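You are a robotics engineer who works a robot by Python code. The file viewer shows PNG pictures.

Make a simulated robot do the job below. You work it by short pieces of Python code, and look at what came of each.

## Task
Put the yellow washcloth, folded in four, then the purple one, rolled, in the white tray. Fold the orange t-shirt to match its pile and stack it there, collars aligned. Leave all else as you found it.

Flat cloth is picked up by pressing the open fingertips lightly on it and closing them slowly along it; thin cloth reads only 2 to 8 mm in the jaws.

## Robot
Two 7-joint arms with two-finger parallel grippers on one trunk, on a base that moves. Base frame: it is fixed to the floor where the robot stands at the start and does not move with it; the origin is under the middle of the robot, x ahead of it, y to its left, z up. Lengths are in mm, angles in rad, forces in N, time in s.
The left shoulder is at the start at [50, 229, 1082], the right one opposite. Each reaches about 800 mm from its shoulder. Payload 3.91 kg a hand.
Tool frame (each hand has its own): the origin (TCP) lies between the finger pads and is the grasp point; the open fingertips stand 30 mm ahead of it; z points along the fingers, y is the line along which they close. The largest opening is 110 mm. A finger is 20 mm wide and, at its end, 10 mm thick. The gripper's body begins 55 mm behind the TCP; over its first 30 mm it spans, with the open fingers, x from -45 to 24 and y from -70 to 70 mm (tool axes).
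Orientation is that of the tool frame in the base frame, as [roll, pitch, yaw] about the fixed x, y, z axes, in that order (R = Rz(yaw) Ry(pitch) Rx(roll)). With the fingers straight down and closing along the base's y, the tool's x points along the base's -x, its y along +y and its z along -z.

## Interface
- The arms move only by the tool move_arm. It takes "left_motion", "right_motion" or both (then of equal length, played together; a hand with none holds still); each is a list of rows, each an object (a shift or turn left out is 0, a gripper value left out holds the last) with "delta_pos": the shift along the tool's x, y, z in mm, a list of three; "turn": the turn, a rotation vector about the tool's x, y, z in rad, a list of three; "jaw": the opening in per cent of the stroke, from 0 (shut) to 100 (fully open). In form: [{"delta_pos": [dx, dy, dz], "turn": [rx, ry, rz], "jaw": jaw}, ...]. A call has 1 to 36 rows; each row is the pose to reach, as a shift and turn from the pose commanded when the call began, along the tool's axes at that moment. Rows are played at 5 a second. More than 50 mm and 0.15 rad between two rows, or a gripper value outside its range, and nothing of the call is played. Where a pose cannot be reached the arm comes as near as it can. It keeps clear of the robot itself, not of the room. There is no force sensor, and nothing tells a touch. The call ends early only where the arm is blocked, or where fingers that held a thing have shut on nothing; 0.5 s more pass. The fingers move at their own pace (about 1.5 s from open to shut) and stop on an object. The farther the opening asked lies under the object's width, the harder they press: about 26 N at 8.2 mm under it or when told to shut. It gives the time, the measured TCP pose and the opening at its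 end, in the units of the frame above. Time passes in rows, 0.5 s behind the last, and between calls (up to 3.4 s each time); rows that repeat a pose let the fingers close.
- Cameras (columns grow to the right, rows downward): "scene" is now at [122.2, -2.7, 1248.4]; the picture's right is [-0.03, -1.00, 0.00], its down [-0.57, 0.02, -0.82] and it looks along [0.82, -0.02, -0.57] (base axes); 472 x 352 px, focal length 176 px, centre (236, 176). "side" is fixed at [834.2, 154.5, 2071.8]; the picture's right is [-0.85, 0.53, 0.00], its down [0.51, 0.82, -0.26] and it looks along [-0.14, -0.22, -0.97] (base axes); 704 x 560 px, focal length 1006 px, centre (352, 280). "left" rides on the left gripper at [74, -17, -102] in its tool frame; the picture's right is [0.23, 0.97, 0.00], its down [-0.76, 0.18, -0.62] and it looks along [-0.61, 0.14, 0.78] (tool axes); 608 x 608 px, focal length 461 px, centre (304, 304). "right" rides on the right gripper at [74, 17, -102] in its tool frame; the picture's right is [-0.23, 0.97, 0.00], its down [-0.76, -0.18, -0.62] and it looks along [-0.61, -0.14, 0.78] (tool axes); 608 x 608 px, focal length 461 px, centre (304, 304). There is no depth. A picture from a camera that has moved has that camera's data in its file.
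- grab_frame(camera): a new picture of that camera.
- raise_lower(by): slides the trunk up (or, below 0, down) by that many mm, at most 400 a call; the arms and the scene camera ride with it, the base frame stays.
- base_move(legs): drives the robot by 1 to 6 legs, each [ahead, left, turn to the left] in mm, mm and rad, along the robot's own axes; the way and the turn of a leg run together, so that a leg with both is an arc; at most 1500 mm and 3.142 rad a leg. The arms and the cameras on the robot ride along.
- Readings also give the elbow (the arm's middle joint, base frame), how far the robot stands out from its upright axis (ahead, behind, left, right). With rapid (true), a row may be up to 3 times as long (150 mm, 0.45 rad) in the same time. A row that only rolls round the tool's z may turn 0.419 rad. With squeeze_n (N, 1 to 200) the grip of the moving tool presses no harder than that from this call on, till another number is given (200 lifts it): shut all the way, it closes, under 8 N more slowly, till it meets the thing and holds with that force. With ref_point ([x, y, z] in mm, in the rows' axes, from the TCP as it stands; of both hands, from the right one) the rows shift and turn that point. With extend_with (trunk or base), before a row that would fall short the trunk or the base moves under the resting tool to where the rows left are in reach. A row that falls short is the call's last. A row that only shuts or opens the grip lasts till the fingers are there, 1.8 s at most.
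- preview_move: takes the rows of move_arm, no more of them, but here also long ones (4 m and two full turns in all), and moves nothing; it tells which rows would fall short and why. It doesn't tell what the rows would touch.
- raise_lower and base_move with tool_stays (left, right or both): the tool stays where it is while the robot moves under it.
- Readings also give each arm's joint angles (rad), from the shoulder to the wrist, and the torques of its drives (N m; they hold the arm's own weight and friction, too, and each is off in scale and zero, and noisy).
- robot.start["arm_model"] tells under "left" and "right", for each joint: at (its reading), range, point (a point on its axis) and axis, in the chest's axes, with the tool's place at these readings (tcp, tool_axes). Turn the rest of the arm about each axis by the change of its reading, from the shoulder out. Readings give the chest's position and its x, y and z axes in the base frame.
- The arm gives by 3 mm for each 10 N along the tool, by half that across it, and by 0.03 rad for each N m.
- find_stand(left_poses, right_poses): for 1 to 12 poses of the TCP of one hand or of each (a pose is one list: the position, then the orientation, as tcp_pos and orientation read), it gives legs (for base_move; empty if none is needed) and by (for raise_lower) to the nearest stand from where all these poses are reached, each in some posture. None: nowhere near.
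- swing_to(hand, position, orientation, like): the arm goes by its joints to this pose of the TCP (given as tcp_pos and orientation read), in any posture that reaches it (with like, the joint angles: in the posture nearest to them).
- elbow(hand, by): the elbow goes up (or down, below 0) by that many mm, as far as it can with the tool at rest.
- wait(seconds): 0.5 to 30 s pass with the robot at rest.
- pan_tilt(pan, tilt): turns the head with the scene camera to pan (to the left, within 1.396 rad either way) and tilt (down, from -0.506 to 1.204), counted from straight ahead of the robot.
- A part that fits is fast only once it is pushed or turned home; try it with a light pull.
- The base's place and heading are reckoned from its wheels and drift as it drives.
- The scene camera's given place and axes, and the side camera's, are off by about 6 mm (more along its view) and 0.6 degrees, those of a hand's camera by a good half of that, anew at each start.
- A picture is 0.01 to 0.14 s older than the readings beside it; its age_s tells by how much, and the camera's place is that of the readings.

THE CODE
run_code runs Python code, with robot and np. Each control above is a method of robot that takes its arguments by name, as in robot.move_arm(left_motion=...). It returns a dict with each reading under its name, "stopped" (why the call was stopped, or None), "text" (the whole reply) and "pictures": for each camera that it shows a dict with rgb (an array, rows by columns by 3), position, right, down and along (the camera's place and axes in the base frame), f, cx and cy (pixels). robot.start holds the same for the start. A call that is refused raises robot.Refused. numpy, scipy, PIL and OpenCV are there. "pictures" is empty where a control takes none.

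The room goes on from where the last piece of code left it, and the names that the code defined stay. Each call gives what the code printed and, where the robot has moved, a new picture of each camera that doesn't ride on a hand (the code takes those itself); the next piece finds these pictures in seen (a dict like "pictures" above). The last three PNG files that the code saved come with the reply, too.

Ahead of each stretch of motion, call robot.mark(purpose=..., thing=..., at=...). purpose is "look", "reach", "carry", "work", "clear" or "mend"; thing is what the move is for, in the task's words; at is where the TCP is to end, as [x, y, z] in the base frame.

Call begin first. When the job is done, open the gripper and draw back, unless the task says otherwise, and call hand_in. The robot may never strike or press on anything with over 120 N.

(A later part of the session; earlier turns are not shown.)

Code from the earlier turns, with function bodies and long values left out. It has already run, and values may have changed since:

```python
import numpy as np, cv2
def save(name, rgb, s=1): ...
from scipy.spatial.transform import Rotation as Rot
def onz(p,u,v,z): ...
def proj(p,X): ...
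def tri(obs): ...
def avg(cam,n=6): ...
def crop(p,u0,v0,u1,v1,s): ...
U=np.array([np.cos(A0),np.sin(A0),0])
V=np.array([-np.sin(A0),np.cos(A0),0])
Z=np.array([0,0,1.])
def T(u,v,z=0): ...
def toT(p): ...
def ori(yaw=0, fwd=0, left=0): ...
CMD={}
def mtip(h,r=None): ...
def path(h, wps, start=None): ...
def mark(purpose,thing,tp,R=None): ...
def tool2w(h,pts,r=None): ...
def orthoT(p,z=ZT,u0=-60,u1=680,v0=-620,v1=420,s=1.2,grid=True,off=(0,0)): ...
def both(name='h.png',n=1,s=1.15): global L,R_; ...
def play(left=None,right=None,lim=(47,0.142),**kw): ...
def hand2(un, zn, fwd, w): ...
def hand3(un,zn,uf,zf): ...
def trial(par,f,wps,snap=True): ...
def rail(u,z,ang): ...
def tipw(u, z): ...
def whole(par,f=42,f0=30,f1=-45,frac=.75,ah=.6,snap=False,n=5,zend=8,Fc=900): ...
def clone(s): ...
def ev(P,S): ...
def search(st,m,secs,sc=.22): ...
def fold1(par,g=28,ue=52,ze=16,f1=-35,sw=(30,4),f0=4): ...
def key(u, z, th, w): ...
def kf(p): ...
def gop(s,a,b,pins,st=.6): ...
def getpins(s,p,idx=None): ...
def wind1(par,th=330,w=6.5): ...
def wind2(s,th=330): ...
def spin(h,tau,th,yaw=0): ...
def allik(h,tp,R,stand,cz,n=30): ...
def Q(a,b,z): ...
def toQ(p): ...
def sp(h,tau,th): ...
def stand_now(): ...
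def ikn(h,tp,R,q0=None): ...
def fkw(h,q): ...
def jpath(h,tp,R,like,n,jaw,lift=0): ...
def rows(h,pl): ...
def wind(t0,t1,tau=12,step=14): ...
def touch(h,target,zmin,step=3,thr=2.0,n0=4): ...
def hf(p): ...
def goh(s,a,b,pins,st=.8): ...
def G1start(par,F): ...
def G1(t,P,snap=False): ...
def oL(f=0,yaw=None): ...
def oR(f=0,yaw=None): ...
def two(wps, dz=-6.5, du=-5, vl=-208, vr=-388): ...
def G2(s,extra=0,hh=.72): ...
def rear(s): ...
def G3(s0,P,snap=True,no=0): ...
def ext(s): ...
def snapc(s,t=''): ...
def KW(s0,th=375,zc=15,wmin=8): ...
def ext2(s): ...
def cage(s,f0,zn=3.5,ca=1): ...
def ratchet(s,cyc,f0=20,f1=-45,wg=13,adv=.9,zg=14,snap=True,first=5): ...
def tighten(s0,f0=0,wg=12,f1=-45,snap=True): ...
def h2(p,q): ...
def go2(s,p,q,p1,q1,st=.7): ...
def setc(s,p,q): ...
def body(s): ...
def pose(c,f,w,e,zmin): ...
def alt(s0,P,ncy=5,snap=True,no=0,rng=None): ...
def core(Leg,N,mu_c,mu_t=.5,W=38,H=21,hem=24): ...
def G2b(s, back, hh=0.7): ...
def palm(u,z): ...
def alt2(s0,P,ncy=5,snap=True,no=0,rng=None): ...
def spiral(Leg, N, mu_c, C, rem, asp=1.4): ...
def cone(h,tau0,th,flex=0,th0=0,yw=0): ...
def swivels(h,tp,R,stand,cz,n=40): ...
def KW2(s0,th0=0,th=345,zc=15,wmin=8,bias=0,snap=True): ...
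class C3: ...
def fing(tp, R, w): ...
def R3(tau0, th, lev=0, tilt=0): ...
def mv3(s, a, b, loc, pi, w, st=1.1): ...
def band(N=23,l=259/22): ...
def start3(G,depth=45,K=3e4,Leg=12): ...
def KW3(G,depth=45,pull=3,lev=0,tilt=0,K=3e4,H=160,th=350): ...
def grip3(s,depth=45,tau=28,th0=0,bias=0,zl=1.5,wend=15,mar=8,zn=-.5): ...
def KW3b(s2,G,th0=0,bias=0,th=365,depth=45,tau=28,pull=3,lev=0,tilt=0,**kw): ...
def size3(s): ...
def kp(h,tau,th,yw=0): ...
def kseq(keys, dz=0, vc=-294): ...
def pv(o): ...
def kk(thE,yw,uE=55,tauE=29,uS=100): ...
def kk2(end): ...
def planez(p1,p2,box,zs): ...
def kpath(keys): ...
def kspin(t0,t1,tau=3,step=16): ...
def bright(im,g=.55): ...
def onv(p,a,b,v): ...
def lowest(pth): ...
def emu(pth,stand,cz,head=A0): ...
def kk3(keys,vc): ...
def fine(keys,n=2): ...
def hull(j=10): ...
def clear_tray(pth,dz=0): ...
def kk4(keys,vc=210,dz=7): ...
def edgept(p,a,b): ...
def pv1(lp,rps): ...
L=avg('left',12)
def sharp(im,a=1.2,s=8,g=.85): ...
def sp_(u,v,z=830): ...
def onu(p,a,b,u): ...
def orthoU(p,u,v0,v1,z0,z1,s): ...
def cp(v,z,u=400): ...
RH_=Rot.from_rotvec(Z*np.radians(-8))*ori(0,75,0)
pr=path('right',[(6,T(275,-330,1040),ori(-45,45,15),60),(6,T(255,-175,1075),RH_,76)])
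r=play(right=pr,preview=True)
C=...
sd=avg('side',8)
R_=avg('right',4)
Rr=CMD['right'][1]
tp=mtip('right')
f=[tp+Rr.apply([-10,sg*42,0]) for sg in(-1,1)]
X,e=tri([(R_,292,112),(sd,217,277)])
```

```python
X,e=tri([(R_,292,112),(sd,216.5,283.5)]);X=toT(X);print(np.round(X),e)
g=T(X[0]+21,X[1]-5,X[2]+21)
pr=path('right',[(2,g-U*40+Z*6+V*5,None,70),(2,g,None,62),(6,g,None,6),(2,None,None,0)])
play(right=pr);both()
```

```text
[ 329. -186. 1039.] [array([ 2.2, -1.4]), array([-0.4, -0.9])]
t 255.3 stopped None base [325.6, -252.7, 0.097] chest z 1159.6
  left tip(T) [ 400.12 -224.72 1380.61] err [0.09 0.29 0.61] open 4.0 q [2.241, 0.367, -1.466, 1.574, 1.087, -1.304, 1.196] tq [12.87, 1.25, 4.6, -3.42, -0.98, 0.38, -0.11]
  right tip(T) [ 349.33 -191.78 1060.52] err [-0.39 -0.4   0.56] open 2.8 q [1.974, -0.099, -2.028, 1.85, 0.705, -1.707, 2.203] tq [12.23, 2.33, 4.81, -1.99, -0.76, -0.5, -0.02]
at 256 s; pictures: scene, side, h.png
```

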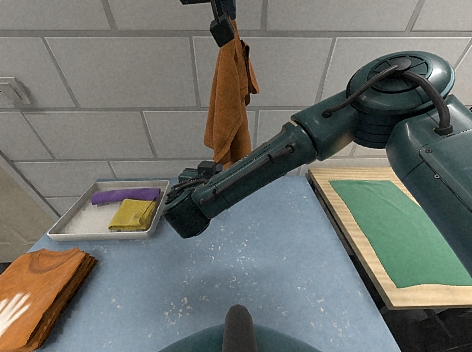

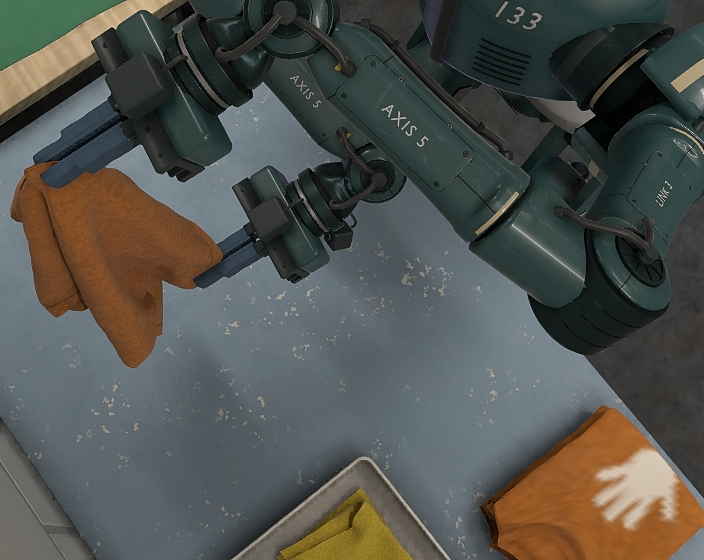

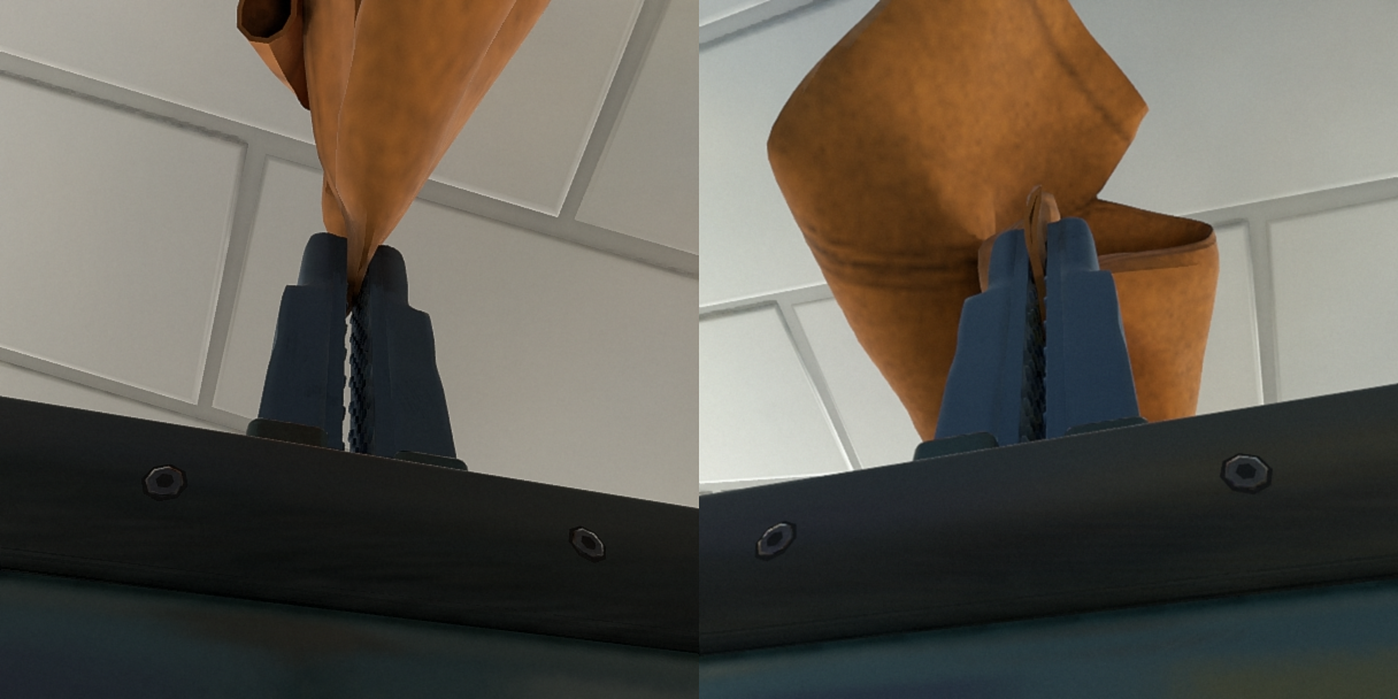

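```python
pl=path('left',[(5,T(385,-175,1350),ori(10,68,-8),0),(5,T(350,-115,1260),ori(30,62,-5),0),(4,T(330,-95,1215),ori(45,58,-5),0)])
pr=path('right',[(5,T(340,-310,1095),ori(20,72,0),0),(5,T(332,-400,1230),ori(45,66,5),0),(4,T(330,-378,1325),ori(65,62,5),0)])
print([round(np.linalg.norm(a[0]-b[0])) for a,b in zip(pl,pr)])
r=play(pl,pr,preview=True)
if 'every row' in r['text']:
    mark('work','orange t-shirt',pr[-1][0],pr[-1][1]);play(pl,pr);both();C=avg('scene',10);save('c.png',sharp(orthoU(C,330,-520,40,830,1380,2),.8,10,.8))
```

```text
[321, 313, 305, 297, 292, 285, 277, 275, 281, 287, 292, 298, 303, 304]
{'left': (np.float64(25.6), 0.076), 'right': (np.float64(38.9), 0.09)} 14
every row is in reach
t 259.2 stopped None base [325.6, -252.7, 0.097] chest z 1158.8
  left tip(T) [ 329.51  -95.   1215.38] err [-0.48 -0.05  0.38] open 4.1 q [2.009, 0.838, -1.401, 2.176, 1.131, -1.485, 2.096] tq [11.1, -1.0, 4.39, -3.26, -0.8, -0.02, -0.11]
  right tip(T) [ 329.03 -378.08 1326.14] err [-0.96 -0.17  1.14] open 2.8 q [2.648, 0.738, -1.88, 1.95, 1.48, -1.201, 0.091] tq [7.77, -1.72, 4.5, -5.17, -1.01, 0.45, 0.02]
at 266 s; pictures: scene, side, h.png, c.png
```

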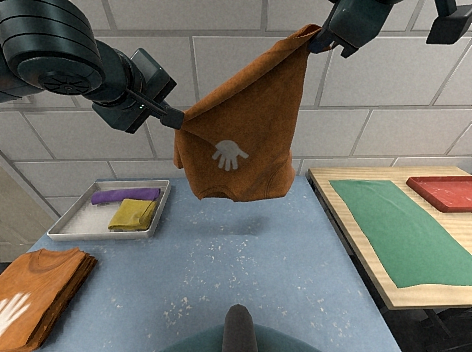

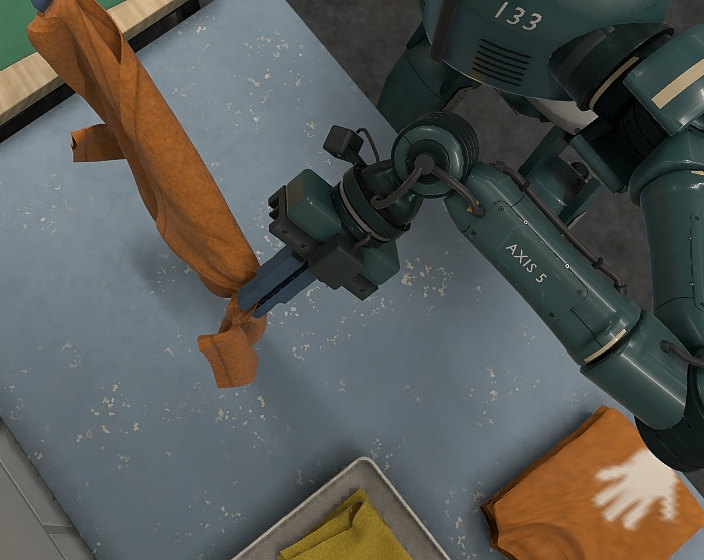

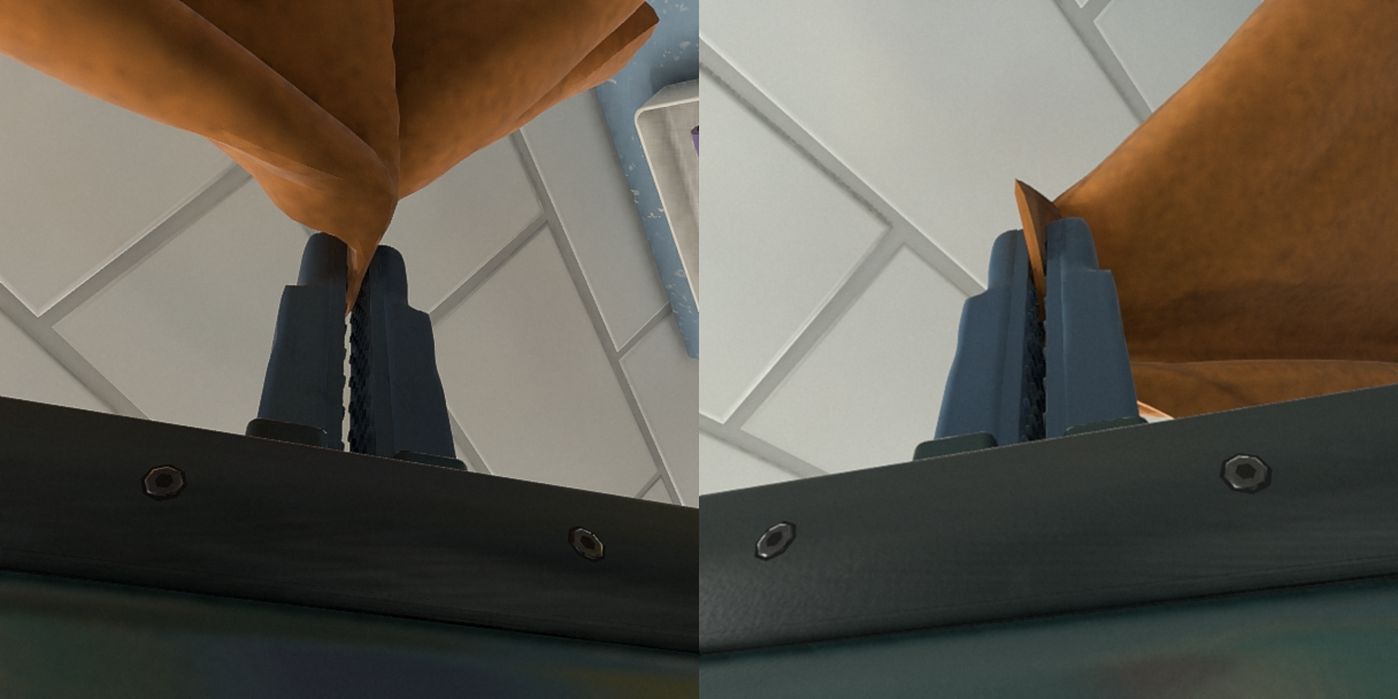

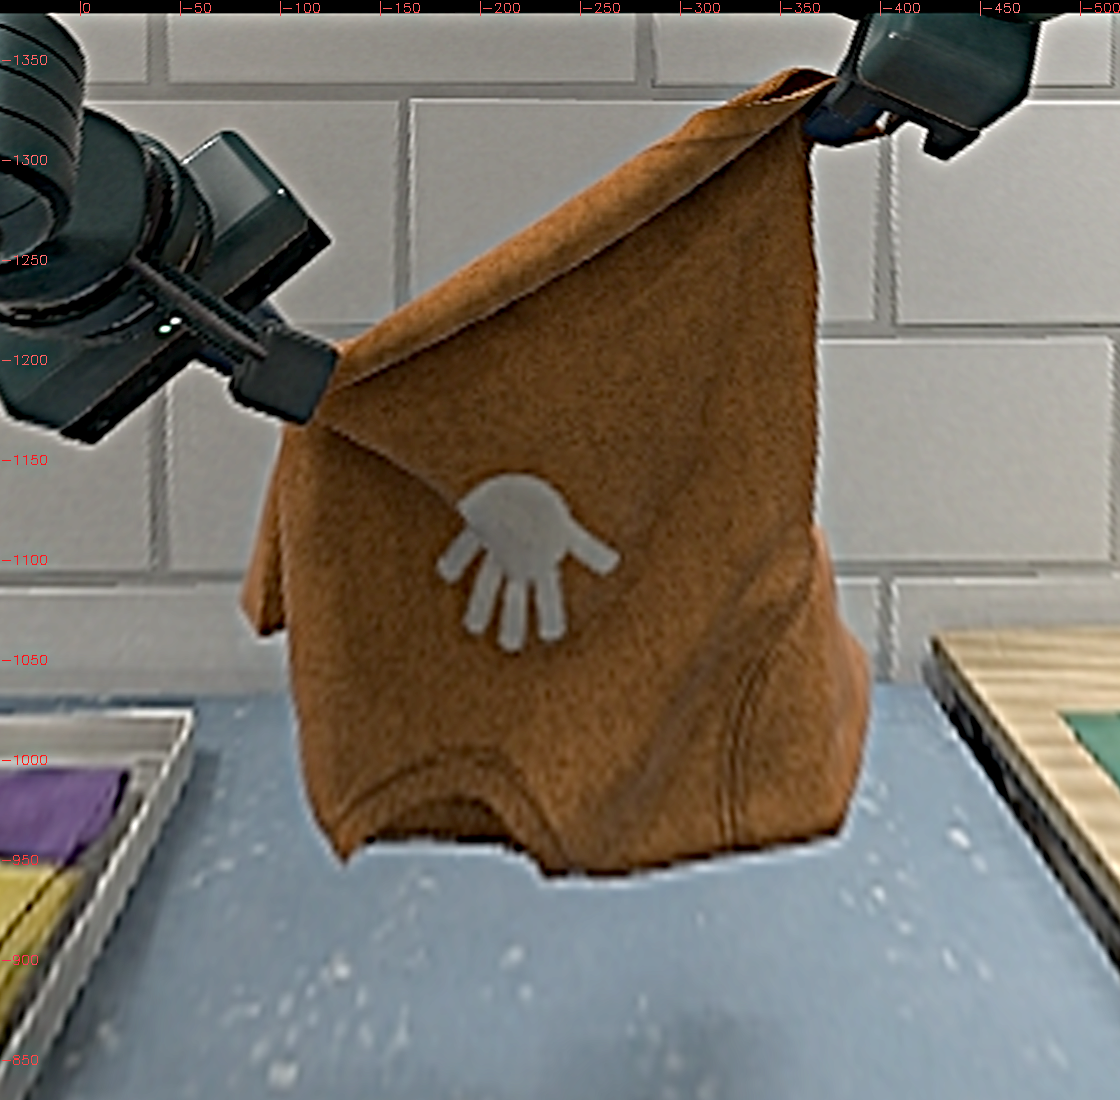

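```python
def arc(c,r,a): return np.array([c[0]+r*np.sin(np.radians(a)),c[1]-r*np.cos(np.radians(a))])
kl=[];kr=[]
for n,c,a,z,Rl,Rr in ((4,(315,-185),35,1290,ori(45,48,-5),ori(85,55,10)),(4,(295,-105),72,1245,ori(48,35,-8),ori(110,45,18)),(3,(290,-80),90,1195,ori(50,25,-10),ori(125,36,20))):
    kr.append((n,T(*arc(c,140,a),z),Rr,0));kl.append((n,T(*arc(c,-140,a),z-108),Rl,0))
kl+=[(10,T(150,-360,822),ori(55,12,-10),0),(4,T(150,-368,817),None,0)]
kr+=[(10,T(430,-360,930),ori(130,22,12),0),(4,T(424,-478,815),ori(135,16,8),0)]
pl=path('left',kl);pr=path('right',kr);print([round(np.linalg.norm(a[0]-b[0])) for a,b in zip(pl,pr)])
r=play(pl,pr,preview=True)
if 'every row' in r['text']:
    mark('work','orange t-shirt',pr[-1][0],pr[-1][1]);play(pl,pr);C=avg('scene',6);save('c.png',sharp(orthoT(C,808,0,640,-600,100,1.5),.8,10,.8))
```

```text
[302, 301, 300, 300, 298, 297, 299, 300, 299, 299, 300, 301, 304, 308, 312, 316, 319, 319, 315, 309, 300, 292, 288, 289, 295]
{'left': (np.float64(45.7), 0.062), 'right': (np.float64(46.4), 0.113)} 28
left hand would fall short: row 8, 9, 10, 11, 12, 13, 14, 15, 16, 17 (row 8: joint 4 at its end (1 is at the shoulder); short by 18.0 mm and 0.052 rad; another posture of the arm reaches the last pose; with extend_with the robot looks for a place from which the rows are in reach)
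at 267 s; pictures: scene, side
```

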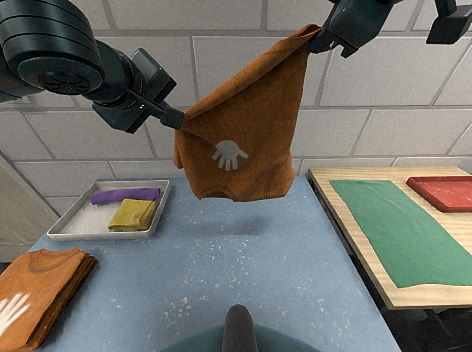

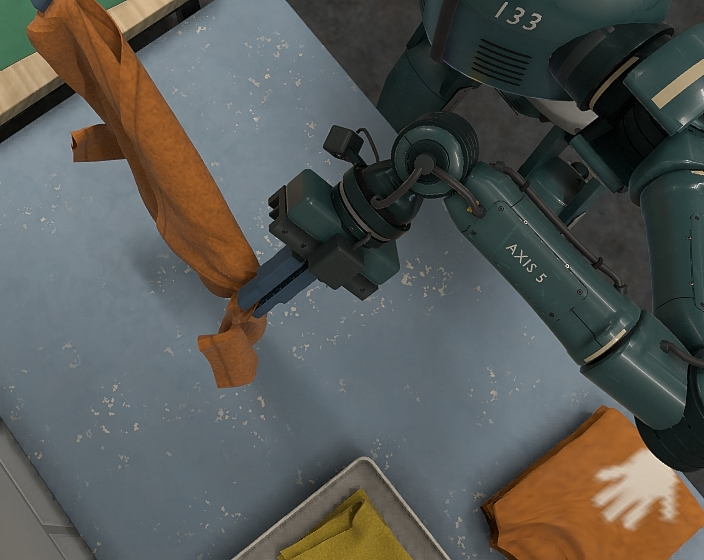

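```python
kl=[];kr=[]
for n,c,a,z,Rl,Rr in ((4,(320,-185),35,1290,ori(45,35,-3),ori(85,55,10)),(4,(302,-110),70,1245,ori(48,12,-3),ori(110,45,18)),(3,(296,-85),88,1195,ori(50,0,-3),ori(125,36,20))):
    kr.append((n,T(*arc(c,139,a),z),Rr,0));kl.append((n,T(*arc(c,-139,a),z-108),Rl,0))
kl+=[(8,T(154,-305,872),ori(55,5,-10),0),(2,T(153,-352,826),ori(55,6,-10),0),(4,T(153,-368,816),None,0)]
kr+=[(8,T(432,-305,980),ori(130,24,14),0),(2,T(431,-358,925),ori(130,22,12),0),(4,T(426,-478,814),ori(135,16,8),0)]
pl=path('left',kl);pr=path('right',kr);print([round(np.linalg.norm(a[0]-b[0])) for a,b in zip(pl,pr)])
r=play(pl,pr,preview=True)
if 'every row' in r['text']:
    mark('work','orange t-shirt',pr[-1][0],pr[-1][1]);play(pl,pr);C=avg('scene',6);save('c.png',sharp(orthoT(C,808,0,640,-600,100,1.5),.8,10,.8))
```

```text
[301, 299, 299, 298, 297, 296, 297, 298, 297, 297, 298, 299, 299, 300, 300, 300, 300, 299, 298, 299, 295, 289, 286, 287, 294]
{'left': (np.float64(44.9), 0.102), 'right': (np.float64(45.5), 0.113)} 25
every row is in reach
t 273.0 stopped None base [325.6, -252.7, 0.097] chest z 1158.9
  left tip(T) [ 153.41 -367.83  817.14] err [0.39 0.21 1.14] open 4.1 q [1.414, -0.052, -1.845, 1.74, 1.208, -1.201, 2.838] tq [11.9, -0.58, 4.68, 0.7, -0.07, 0.12, -0.1]
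  right tip(T) [ 425.77 -477.99  814.06] err [-0.23 -0.01  0.06] open 2.8 q [1.613, 0.681, -2.101, 1.349, 1.658, -0.78, -1.712] tq [15.53, -0.45, 5.45, -1.0, -0.12, 0.29, 0.02]
at 273 s; pictures: scene, side, c.png
```

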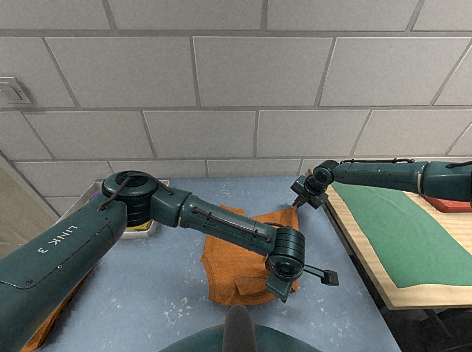

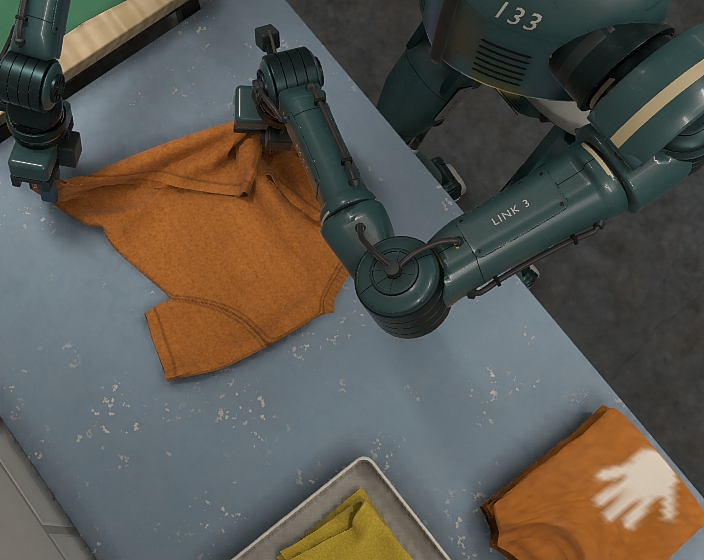

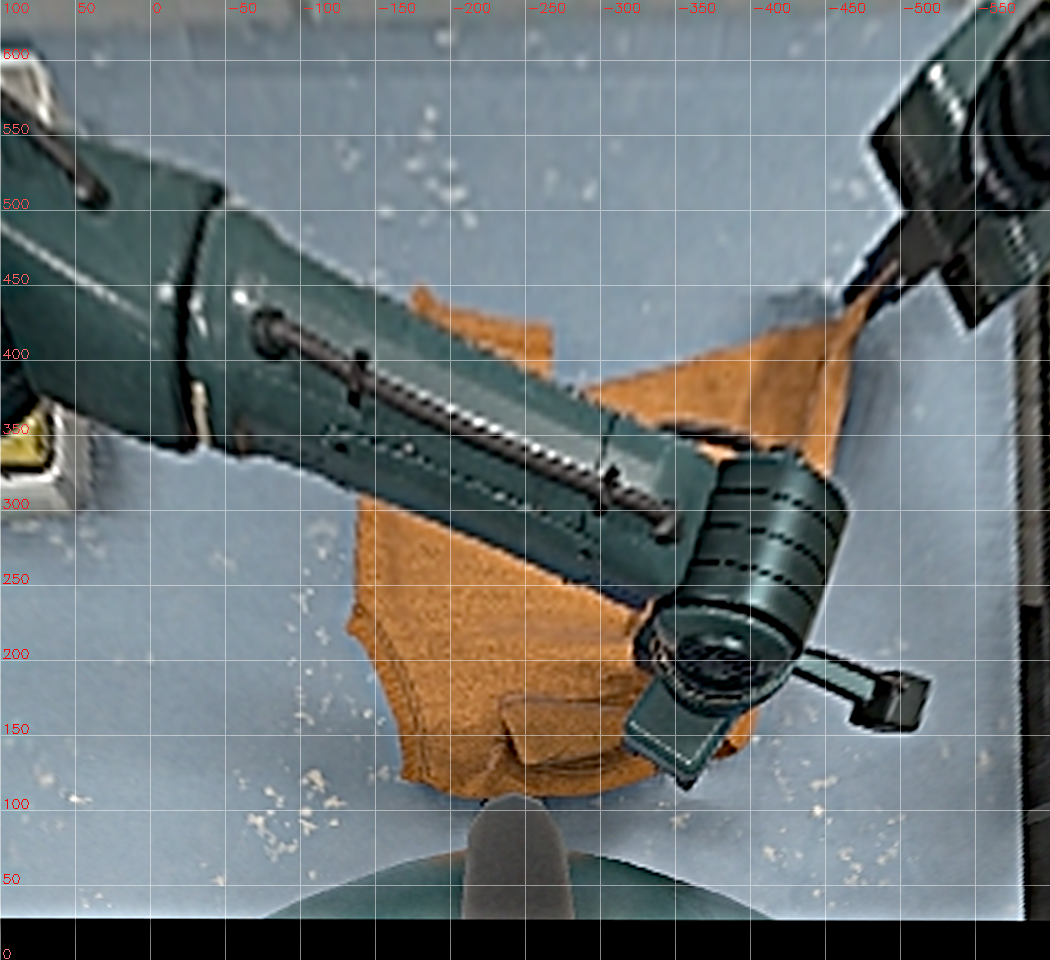

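```python
pl=path('left',[(2,T(153,-368,819),None,22),(2,T(158,-360,865),None,26),(7,T(350,-50,930),ori(50,12,-12),32)])
pr=path('right',[(2,T(426,-478,816),None,22),(2,T(424,-482,865),None,26),(7,T(330,-500,960),ori(85,10,10),32)])
mark('clear','orange t-shirt',pl[-1][0],pl[-1][1]);play(pl,pr)
sd=avg('side',8);SV=sd;save('a.png',sharp(orthoT(sd,806,40,500,-540,-80,2.9),1.0,8,.8))
```

```text
t 277.1 stopped None base [325.6, -252.7, 0.097] chest z 1162.2
  left tip(T) [349.99 -49.66 930.7 ] err [-0.04  0.34  0.7 ] open 33.2 q [1.614, 0.866, -1.695, 1.754, 1.553, -1.182, 1.745] tq [14.16, -0.18, 5.42, -0.34, -0.11, 0.11, -0.08]
  right tip(T) [ 329.65 -500.39  960.73] err [-0.31 -0.42  0.73] open 33.0 q [2.035, 0.983, -2.142, 1.787, 1.806, -1.1, -0.801] tq [11.3, -3.6, 6.56, -2.02, 0.09, 0.22, -0.07]
at 277 s; pictures: scene, side, a.png
```

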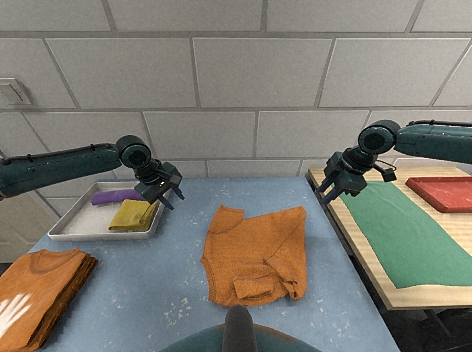

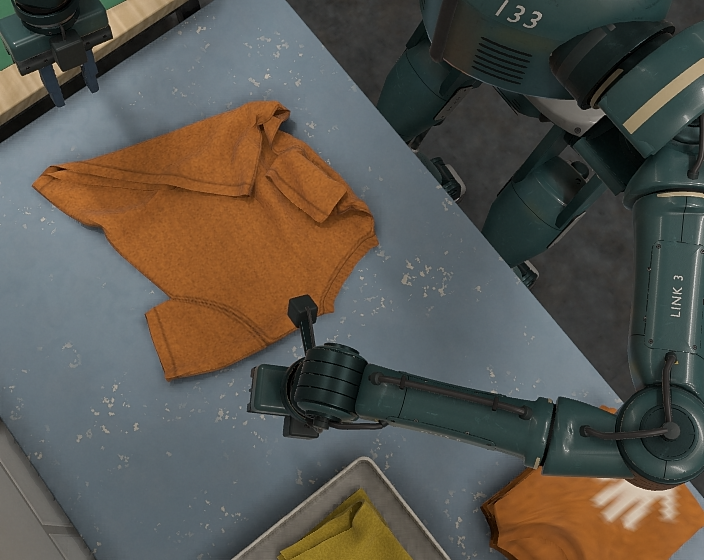

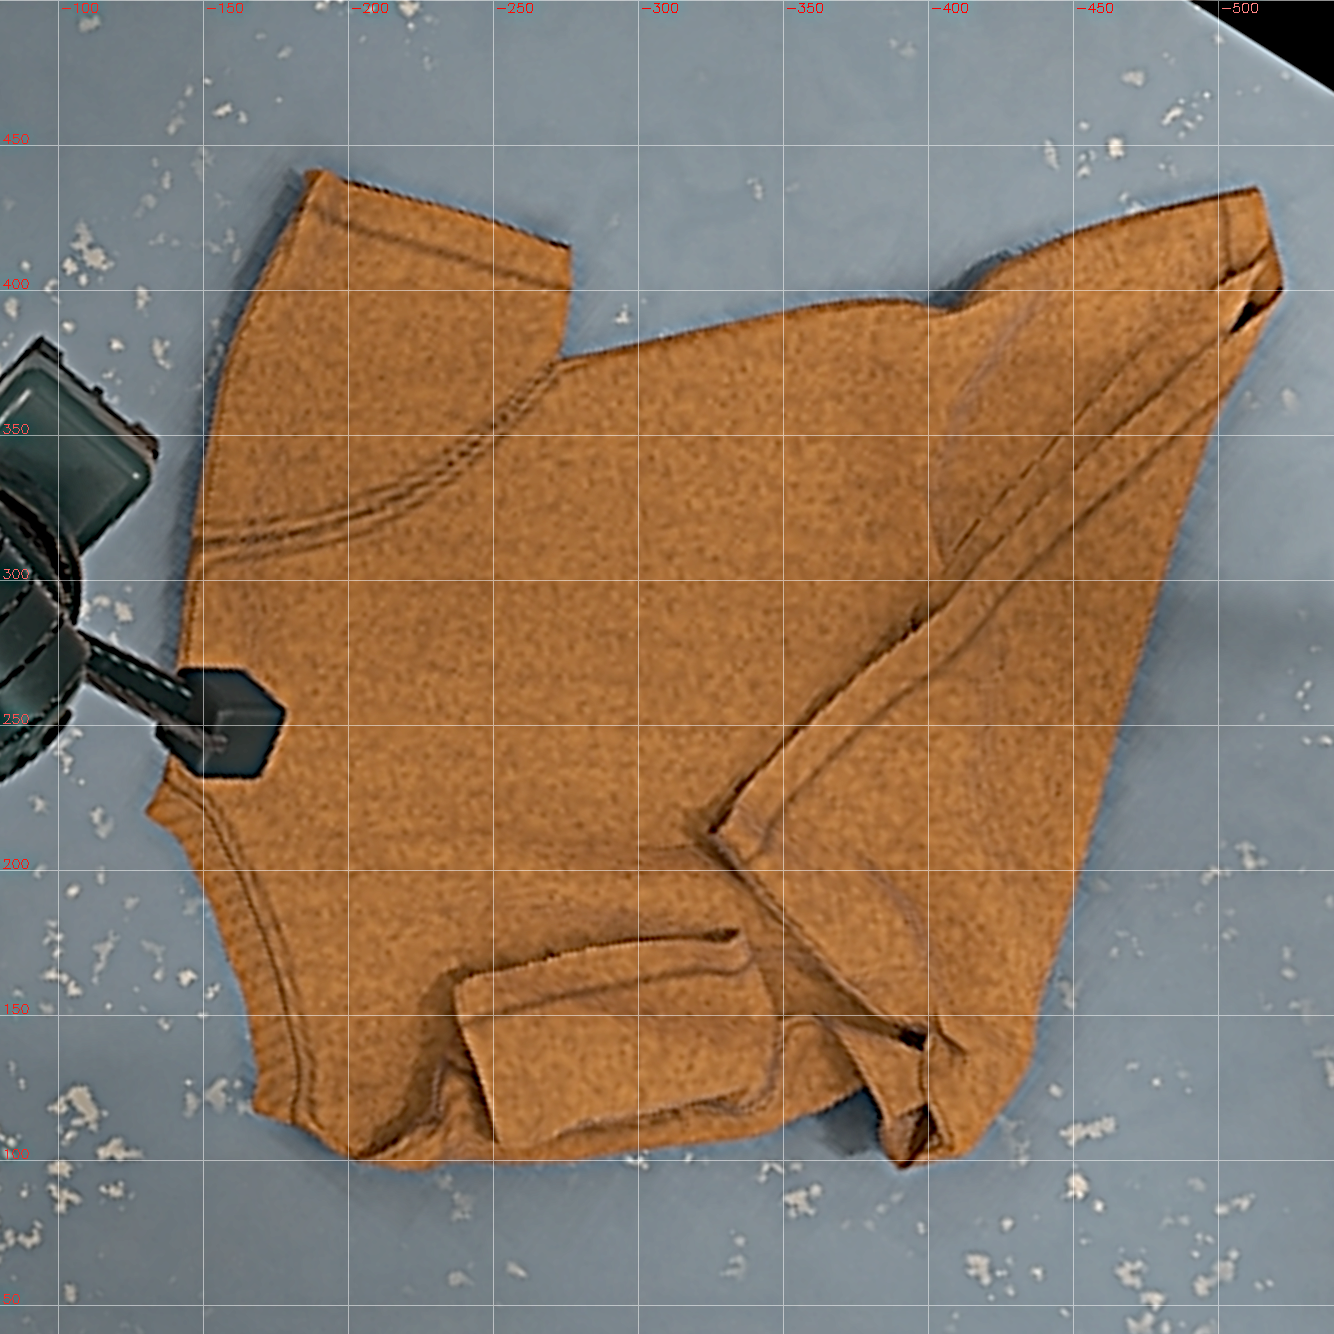

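```python
RLs=ori(-10,0,-4);RRs=ori(139,3,8)
pl=path('left',[(8,T(308,-138,865),RLs,34)]);pr=path('right',[(8,T(130,-220,872),RRs,34)])
r=play(pl,pr,preview=True)
if 'every row' in r['text']:
    mark('reach','orange t-shirt',T(305,-145,806),RLs);play(pl,pr);both(n=5);LS1,RS1=L,R_
```

```text
{'left': (np.float64(15.1), 0.131), 'right': (np.float64(44.4), 0.116)} 8
every row is in reach
t 279.2 stopped None base [325.6, -252.7, 0.097] chest z 1159.3
  left tip(T) [ 308.05 -138.22  865.27] err [ 0.07 -0.22  0.27] open 33.2 q [1.541, 0.532, -1.766, 1.641, 1.566, -1.302, 0.929] tq [15.0, 0.75, 5.35, -0.24, 0.08, -0.07, -0.08]
  right tip(T) [ 129.11 -220.01  872.02] err [-0.88 -0.1   0.02] open 33.0 q [1.834, 0.19, -2.042, 2.15, 1.457, -0.97, -0.476] tq [10.62, 1.33, 5.34, -0.25, -0.18, 0.25, 0.04]
at 279 s; pictures: scene, side, h.png
```

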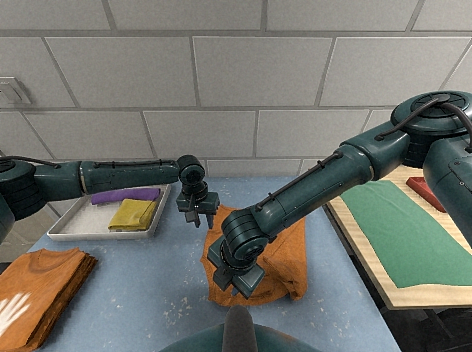

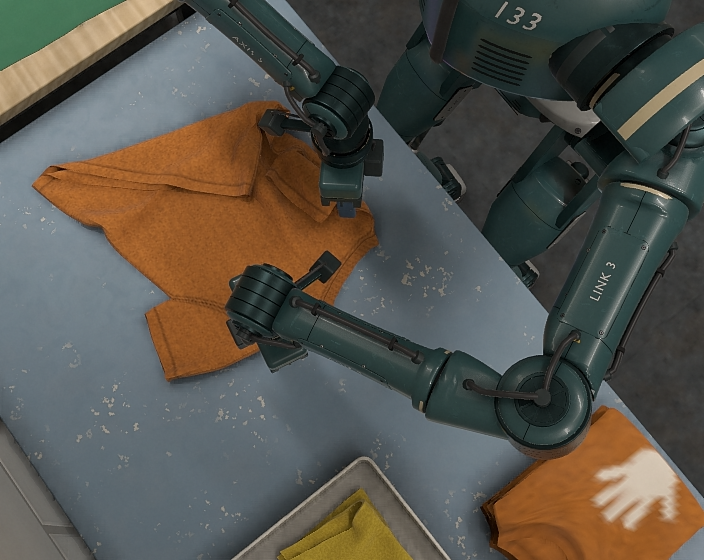

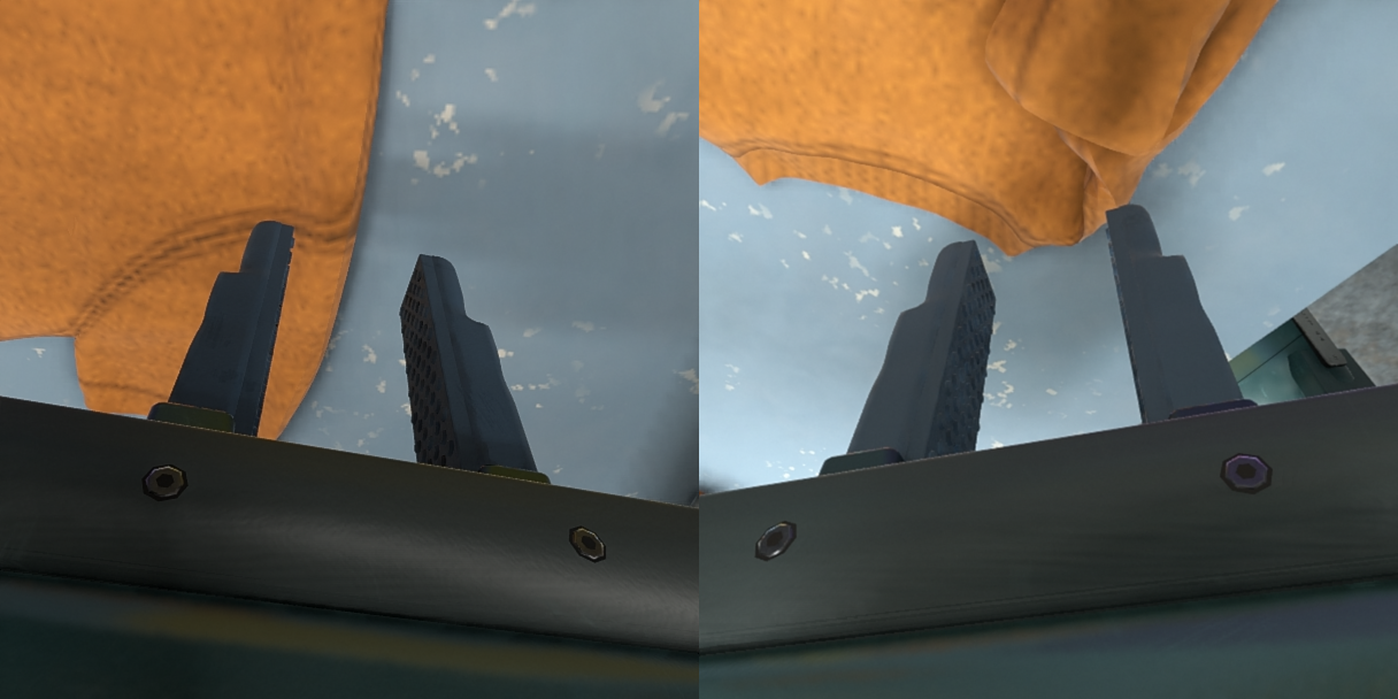

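```python
C=avg('scene',16);sd=avg('side',10)
save('a.png',np.hstack([sharp(crop(RS1,230,50,410,230,5),1.2,10,.9),sharp(cv2.resize(crop(SV,305,170,395,260,10),(900,900)),1.2,12,.8)]))
save('b.png',np.hstack([sharp(orthoT(RS1,815,70,190,-290,-160,6),1,10,.9),sharp(orthoT(SV,815,70,190,-290,-160,6),1,12,.8)]))
save('c.png',orthoT(LS1,808,240,360,-200,-100,6))
```

```text
at 279 s; pictures: a.png, b.png, c.png
```

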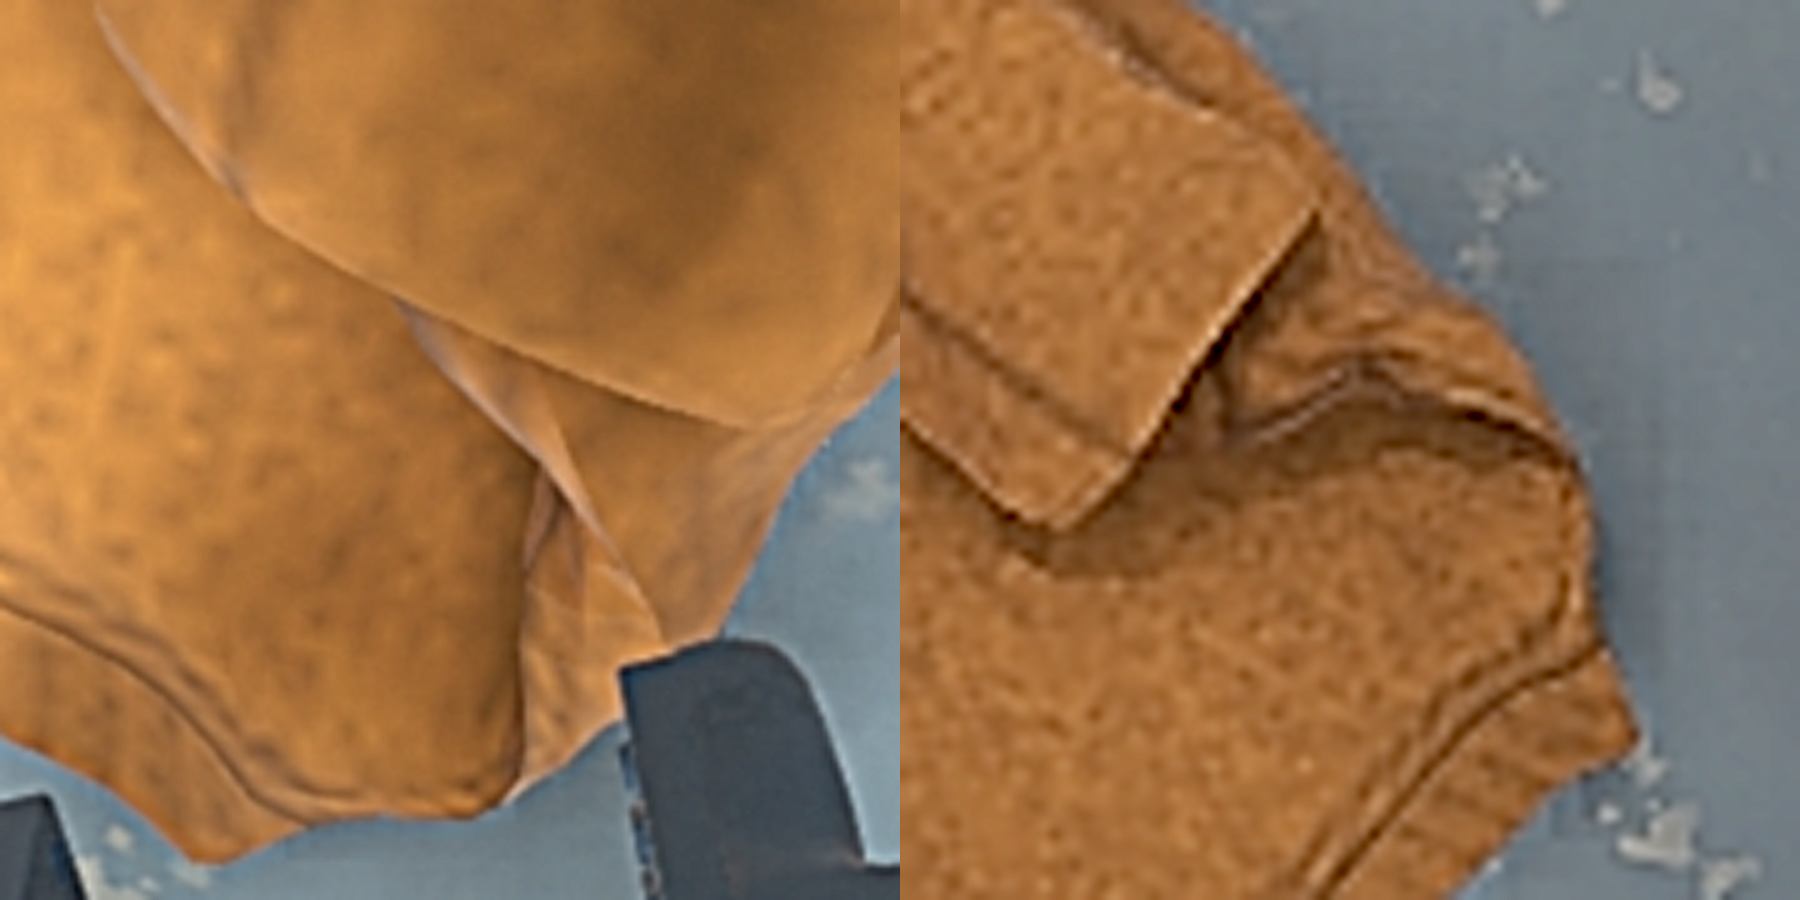

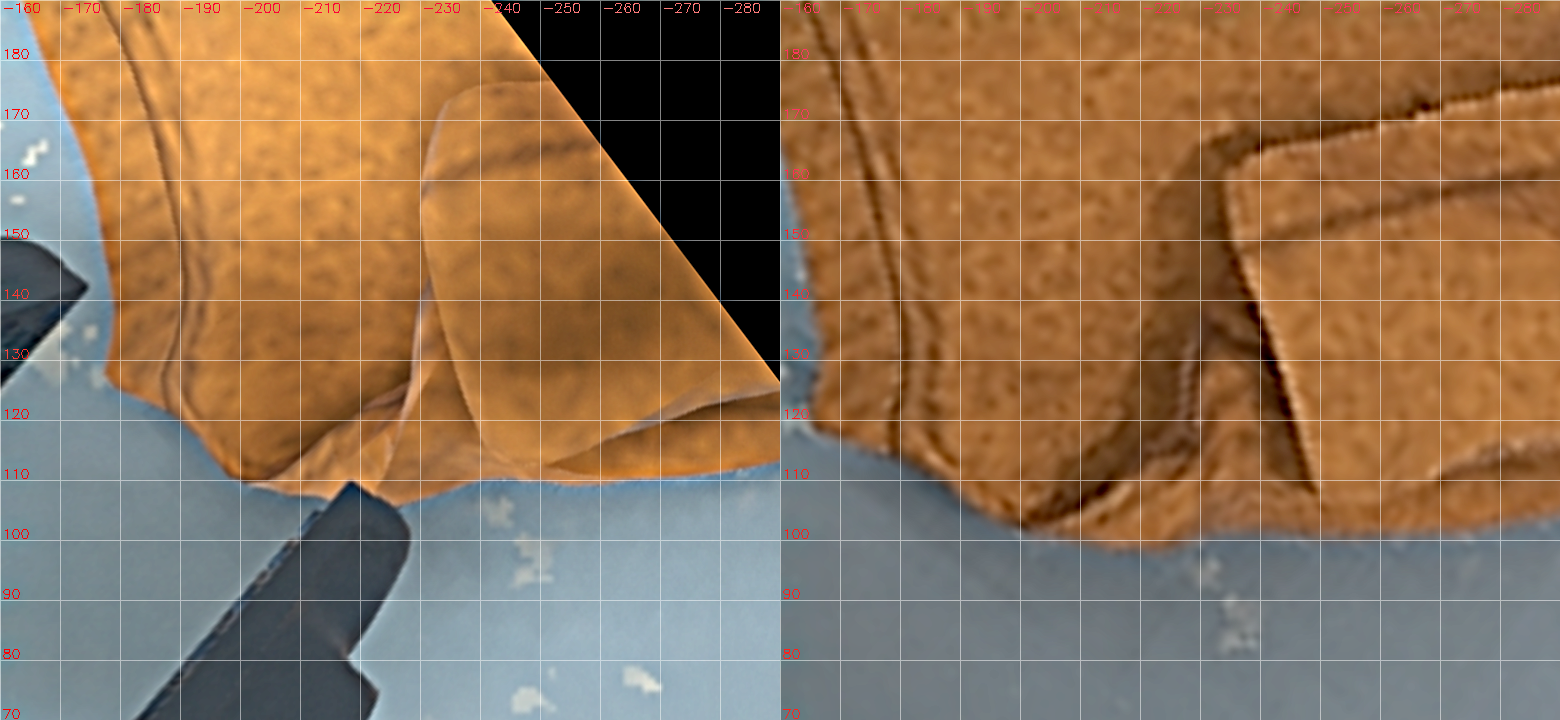

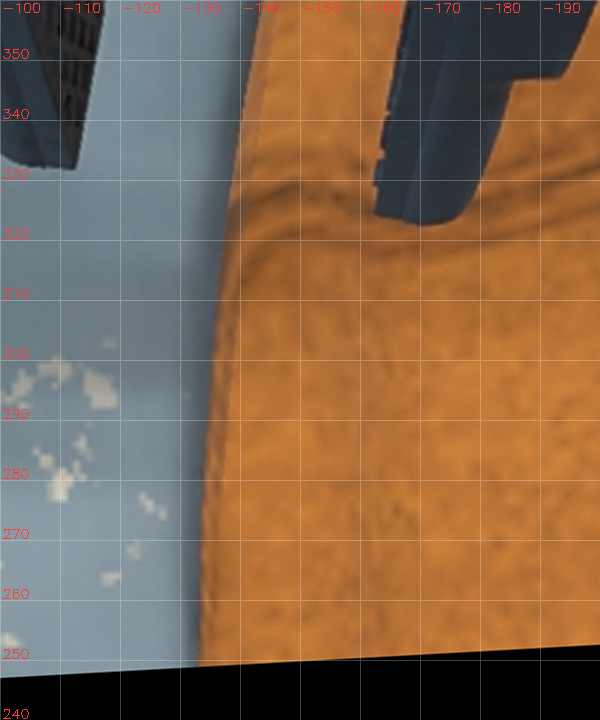

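```python
a=proj(RS1,T(94,-246,815));Xs=onz(RS1,*a,799);b=proj(SV,T(86,-237,815));off=proj(SV,Xs)-b;print(toT(Xs),off)
for nm,a,b in (('bend',(342,146),(351.5,208.5)),('end',(313,114),(338.5,214)),('cuff',(250,55),(321,222.5)),('sleeve fold',(382,135),(347,191)),('collar tip',(273,222),(379,244)),('apex',(326,213),(372,216))):
    X,e=tri([(RS1,*a),(SV,*(np.array(b)+off))]);print(nm,np.round(toT(X)),np.round(e,1).tolist())
```

```text
[  87.58 -241.36  799.  ] [-3.07  2.36]
bend [ 123. -227.  811.] [[1.6, 1.4], [-0.5, 0.5]]
end [ 141. -231.  814.] [[0.6, 0.7], [-0.2, 0.2]]
cuff [ 170. -234.  819.] [[4.9, 7.2], [-2.0, 0.8]]
sleeve fold [ 117. -245.  826.] [[3.5, 2.7], [-0.9, 0.9]]
collar tip [ 122. -169.  799.] [[1.6, 1.3], [-0.6, 0.6]]
apex [ 109. -200.  817.] [[2.5, 1.8], [-0.7, 0.8]]
at 279 s; pictures: none, as the robot has not moved
```

```python
import inspect
S=avg('side',4)
save(S['rgb'],'side.png') if False else None
from PIL import Image
Image.fromarray(np.asarray(S['rgb']).astype(np.uint8)).resize((1408,1120),Image.LANCZOS).save('side.png')
both(n=3)
```

```text
at 279 s; pictures: side.png, h.png
```

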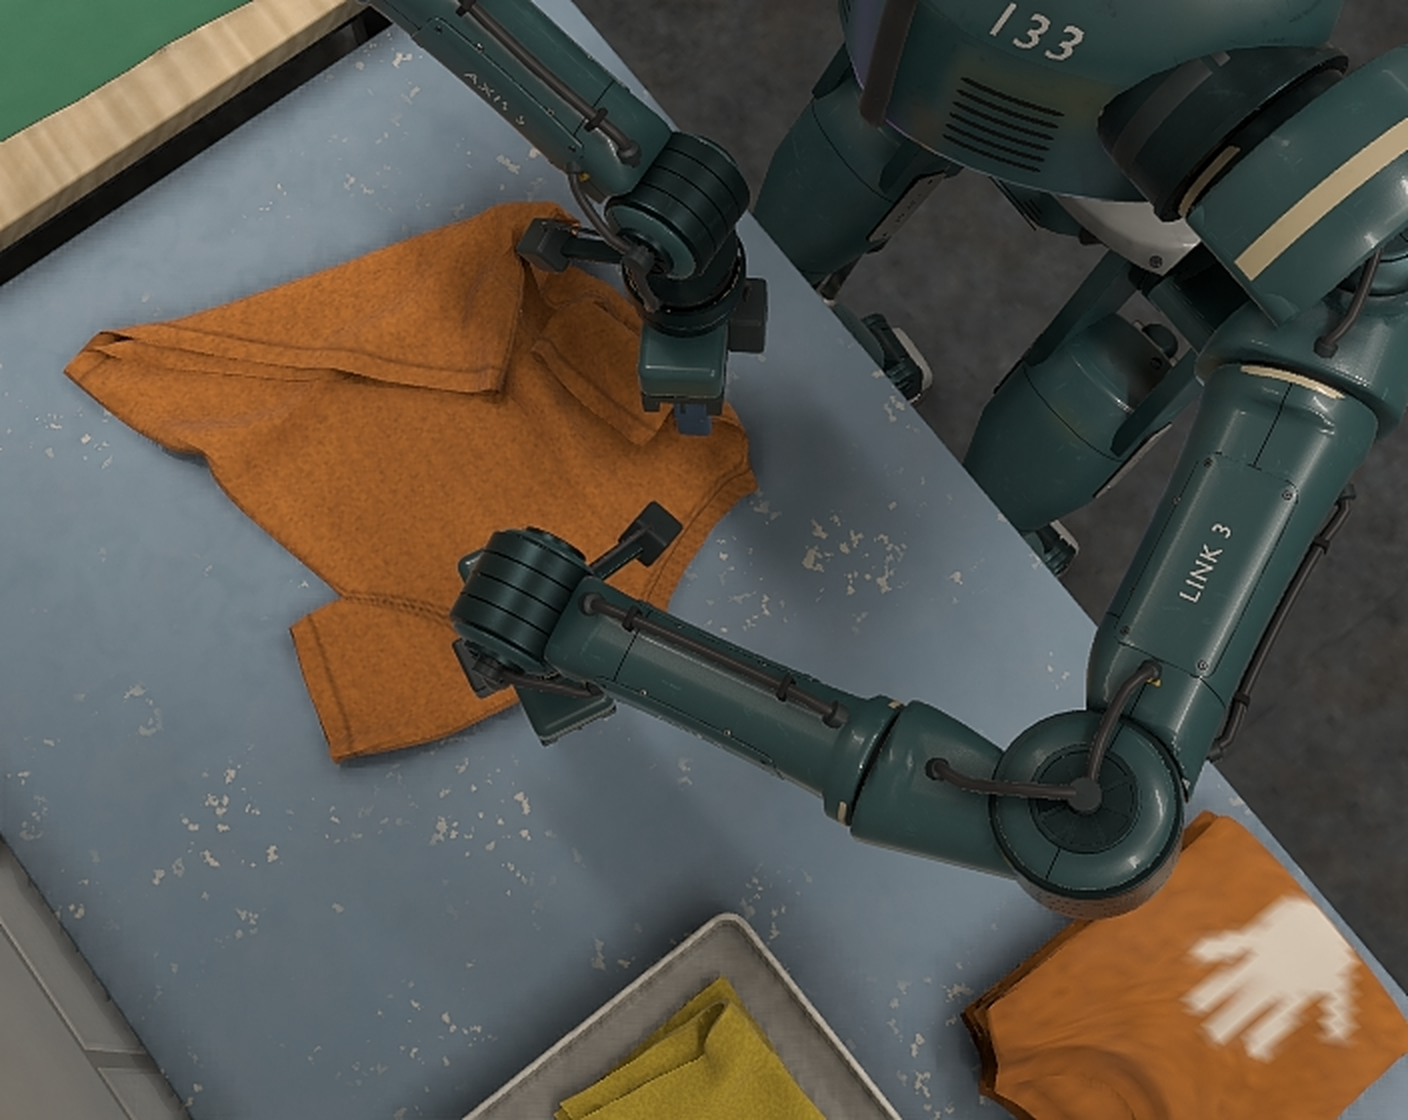

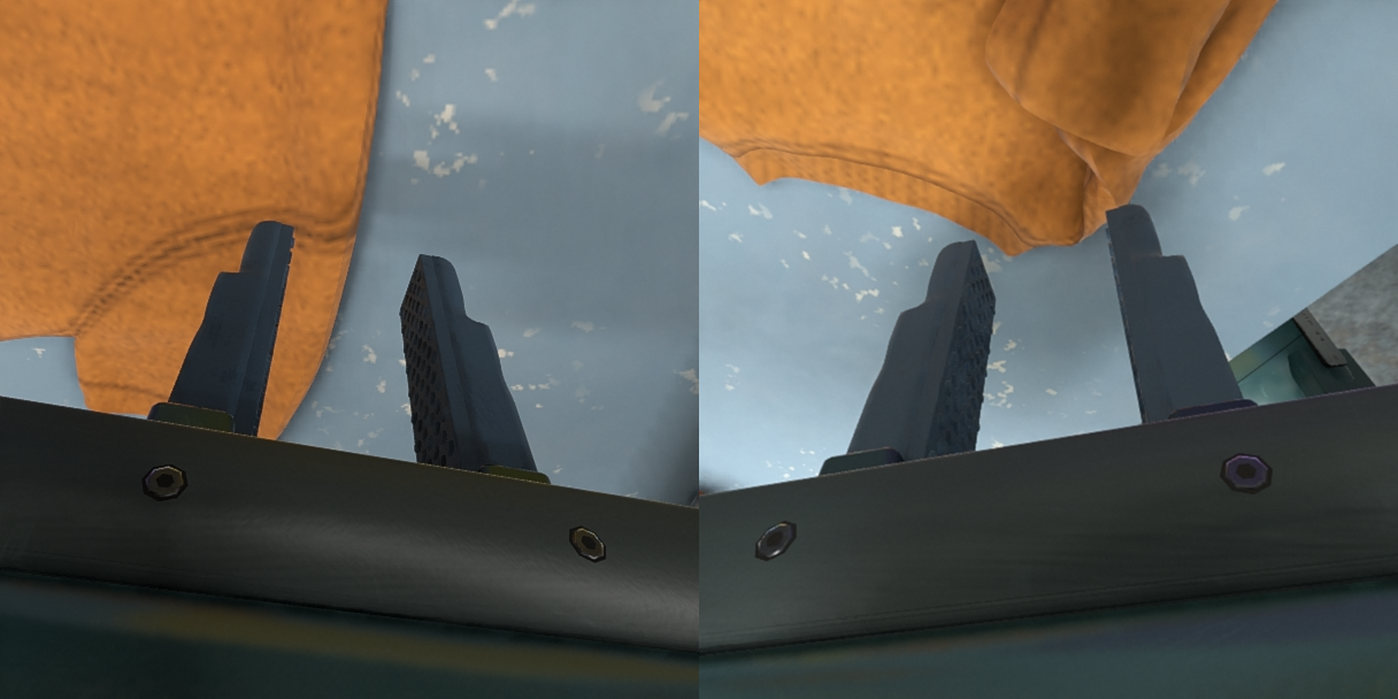

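```python
im=orthoT(SV,z=806,u0=40,u1=520,v0=-580,v1=-60,s=2.2)
save('o.png',im)
save('r.png',crop(R_,150,0,560,300,3) if False else np.asarray(Image.fromarray(np.asarray(R_['rgb']).astype(np.uint8)).crop((200,0,540,260)).resize((1360,1040),Image.LANCZOS)))
```

```text
at 279 s; pictures: o.png, r.png
```

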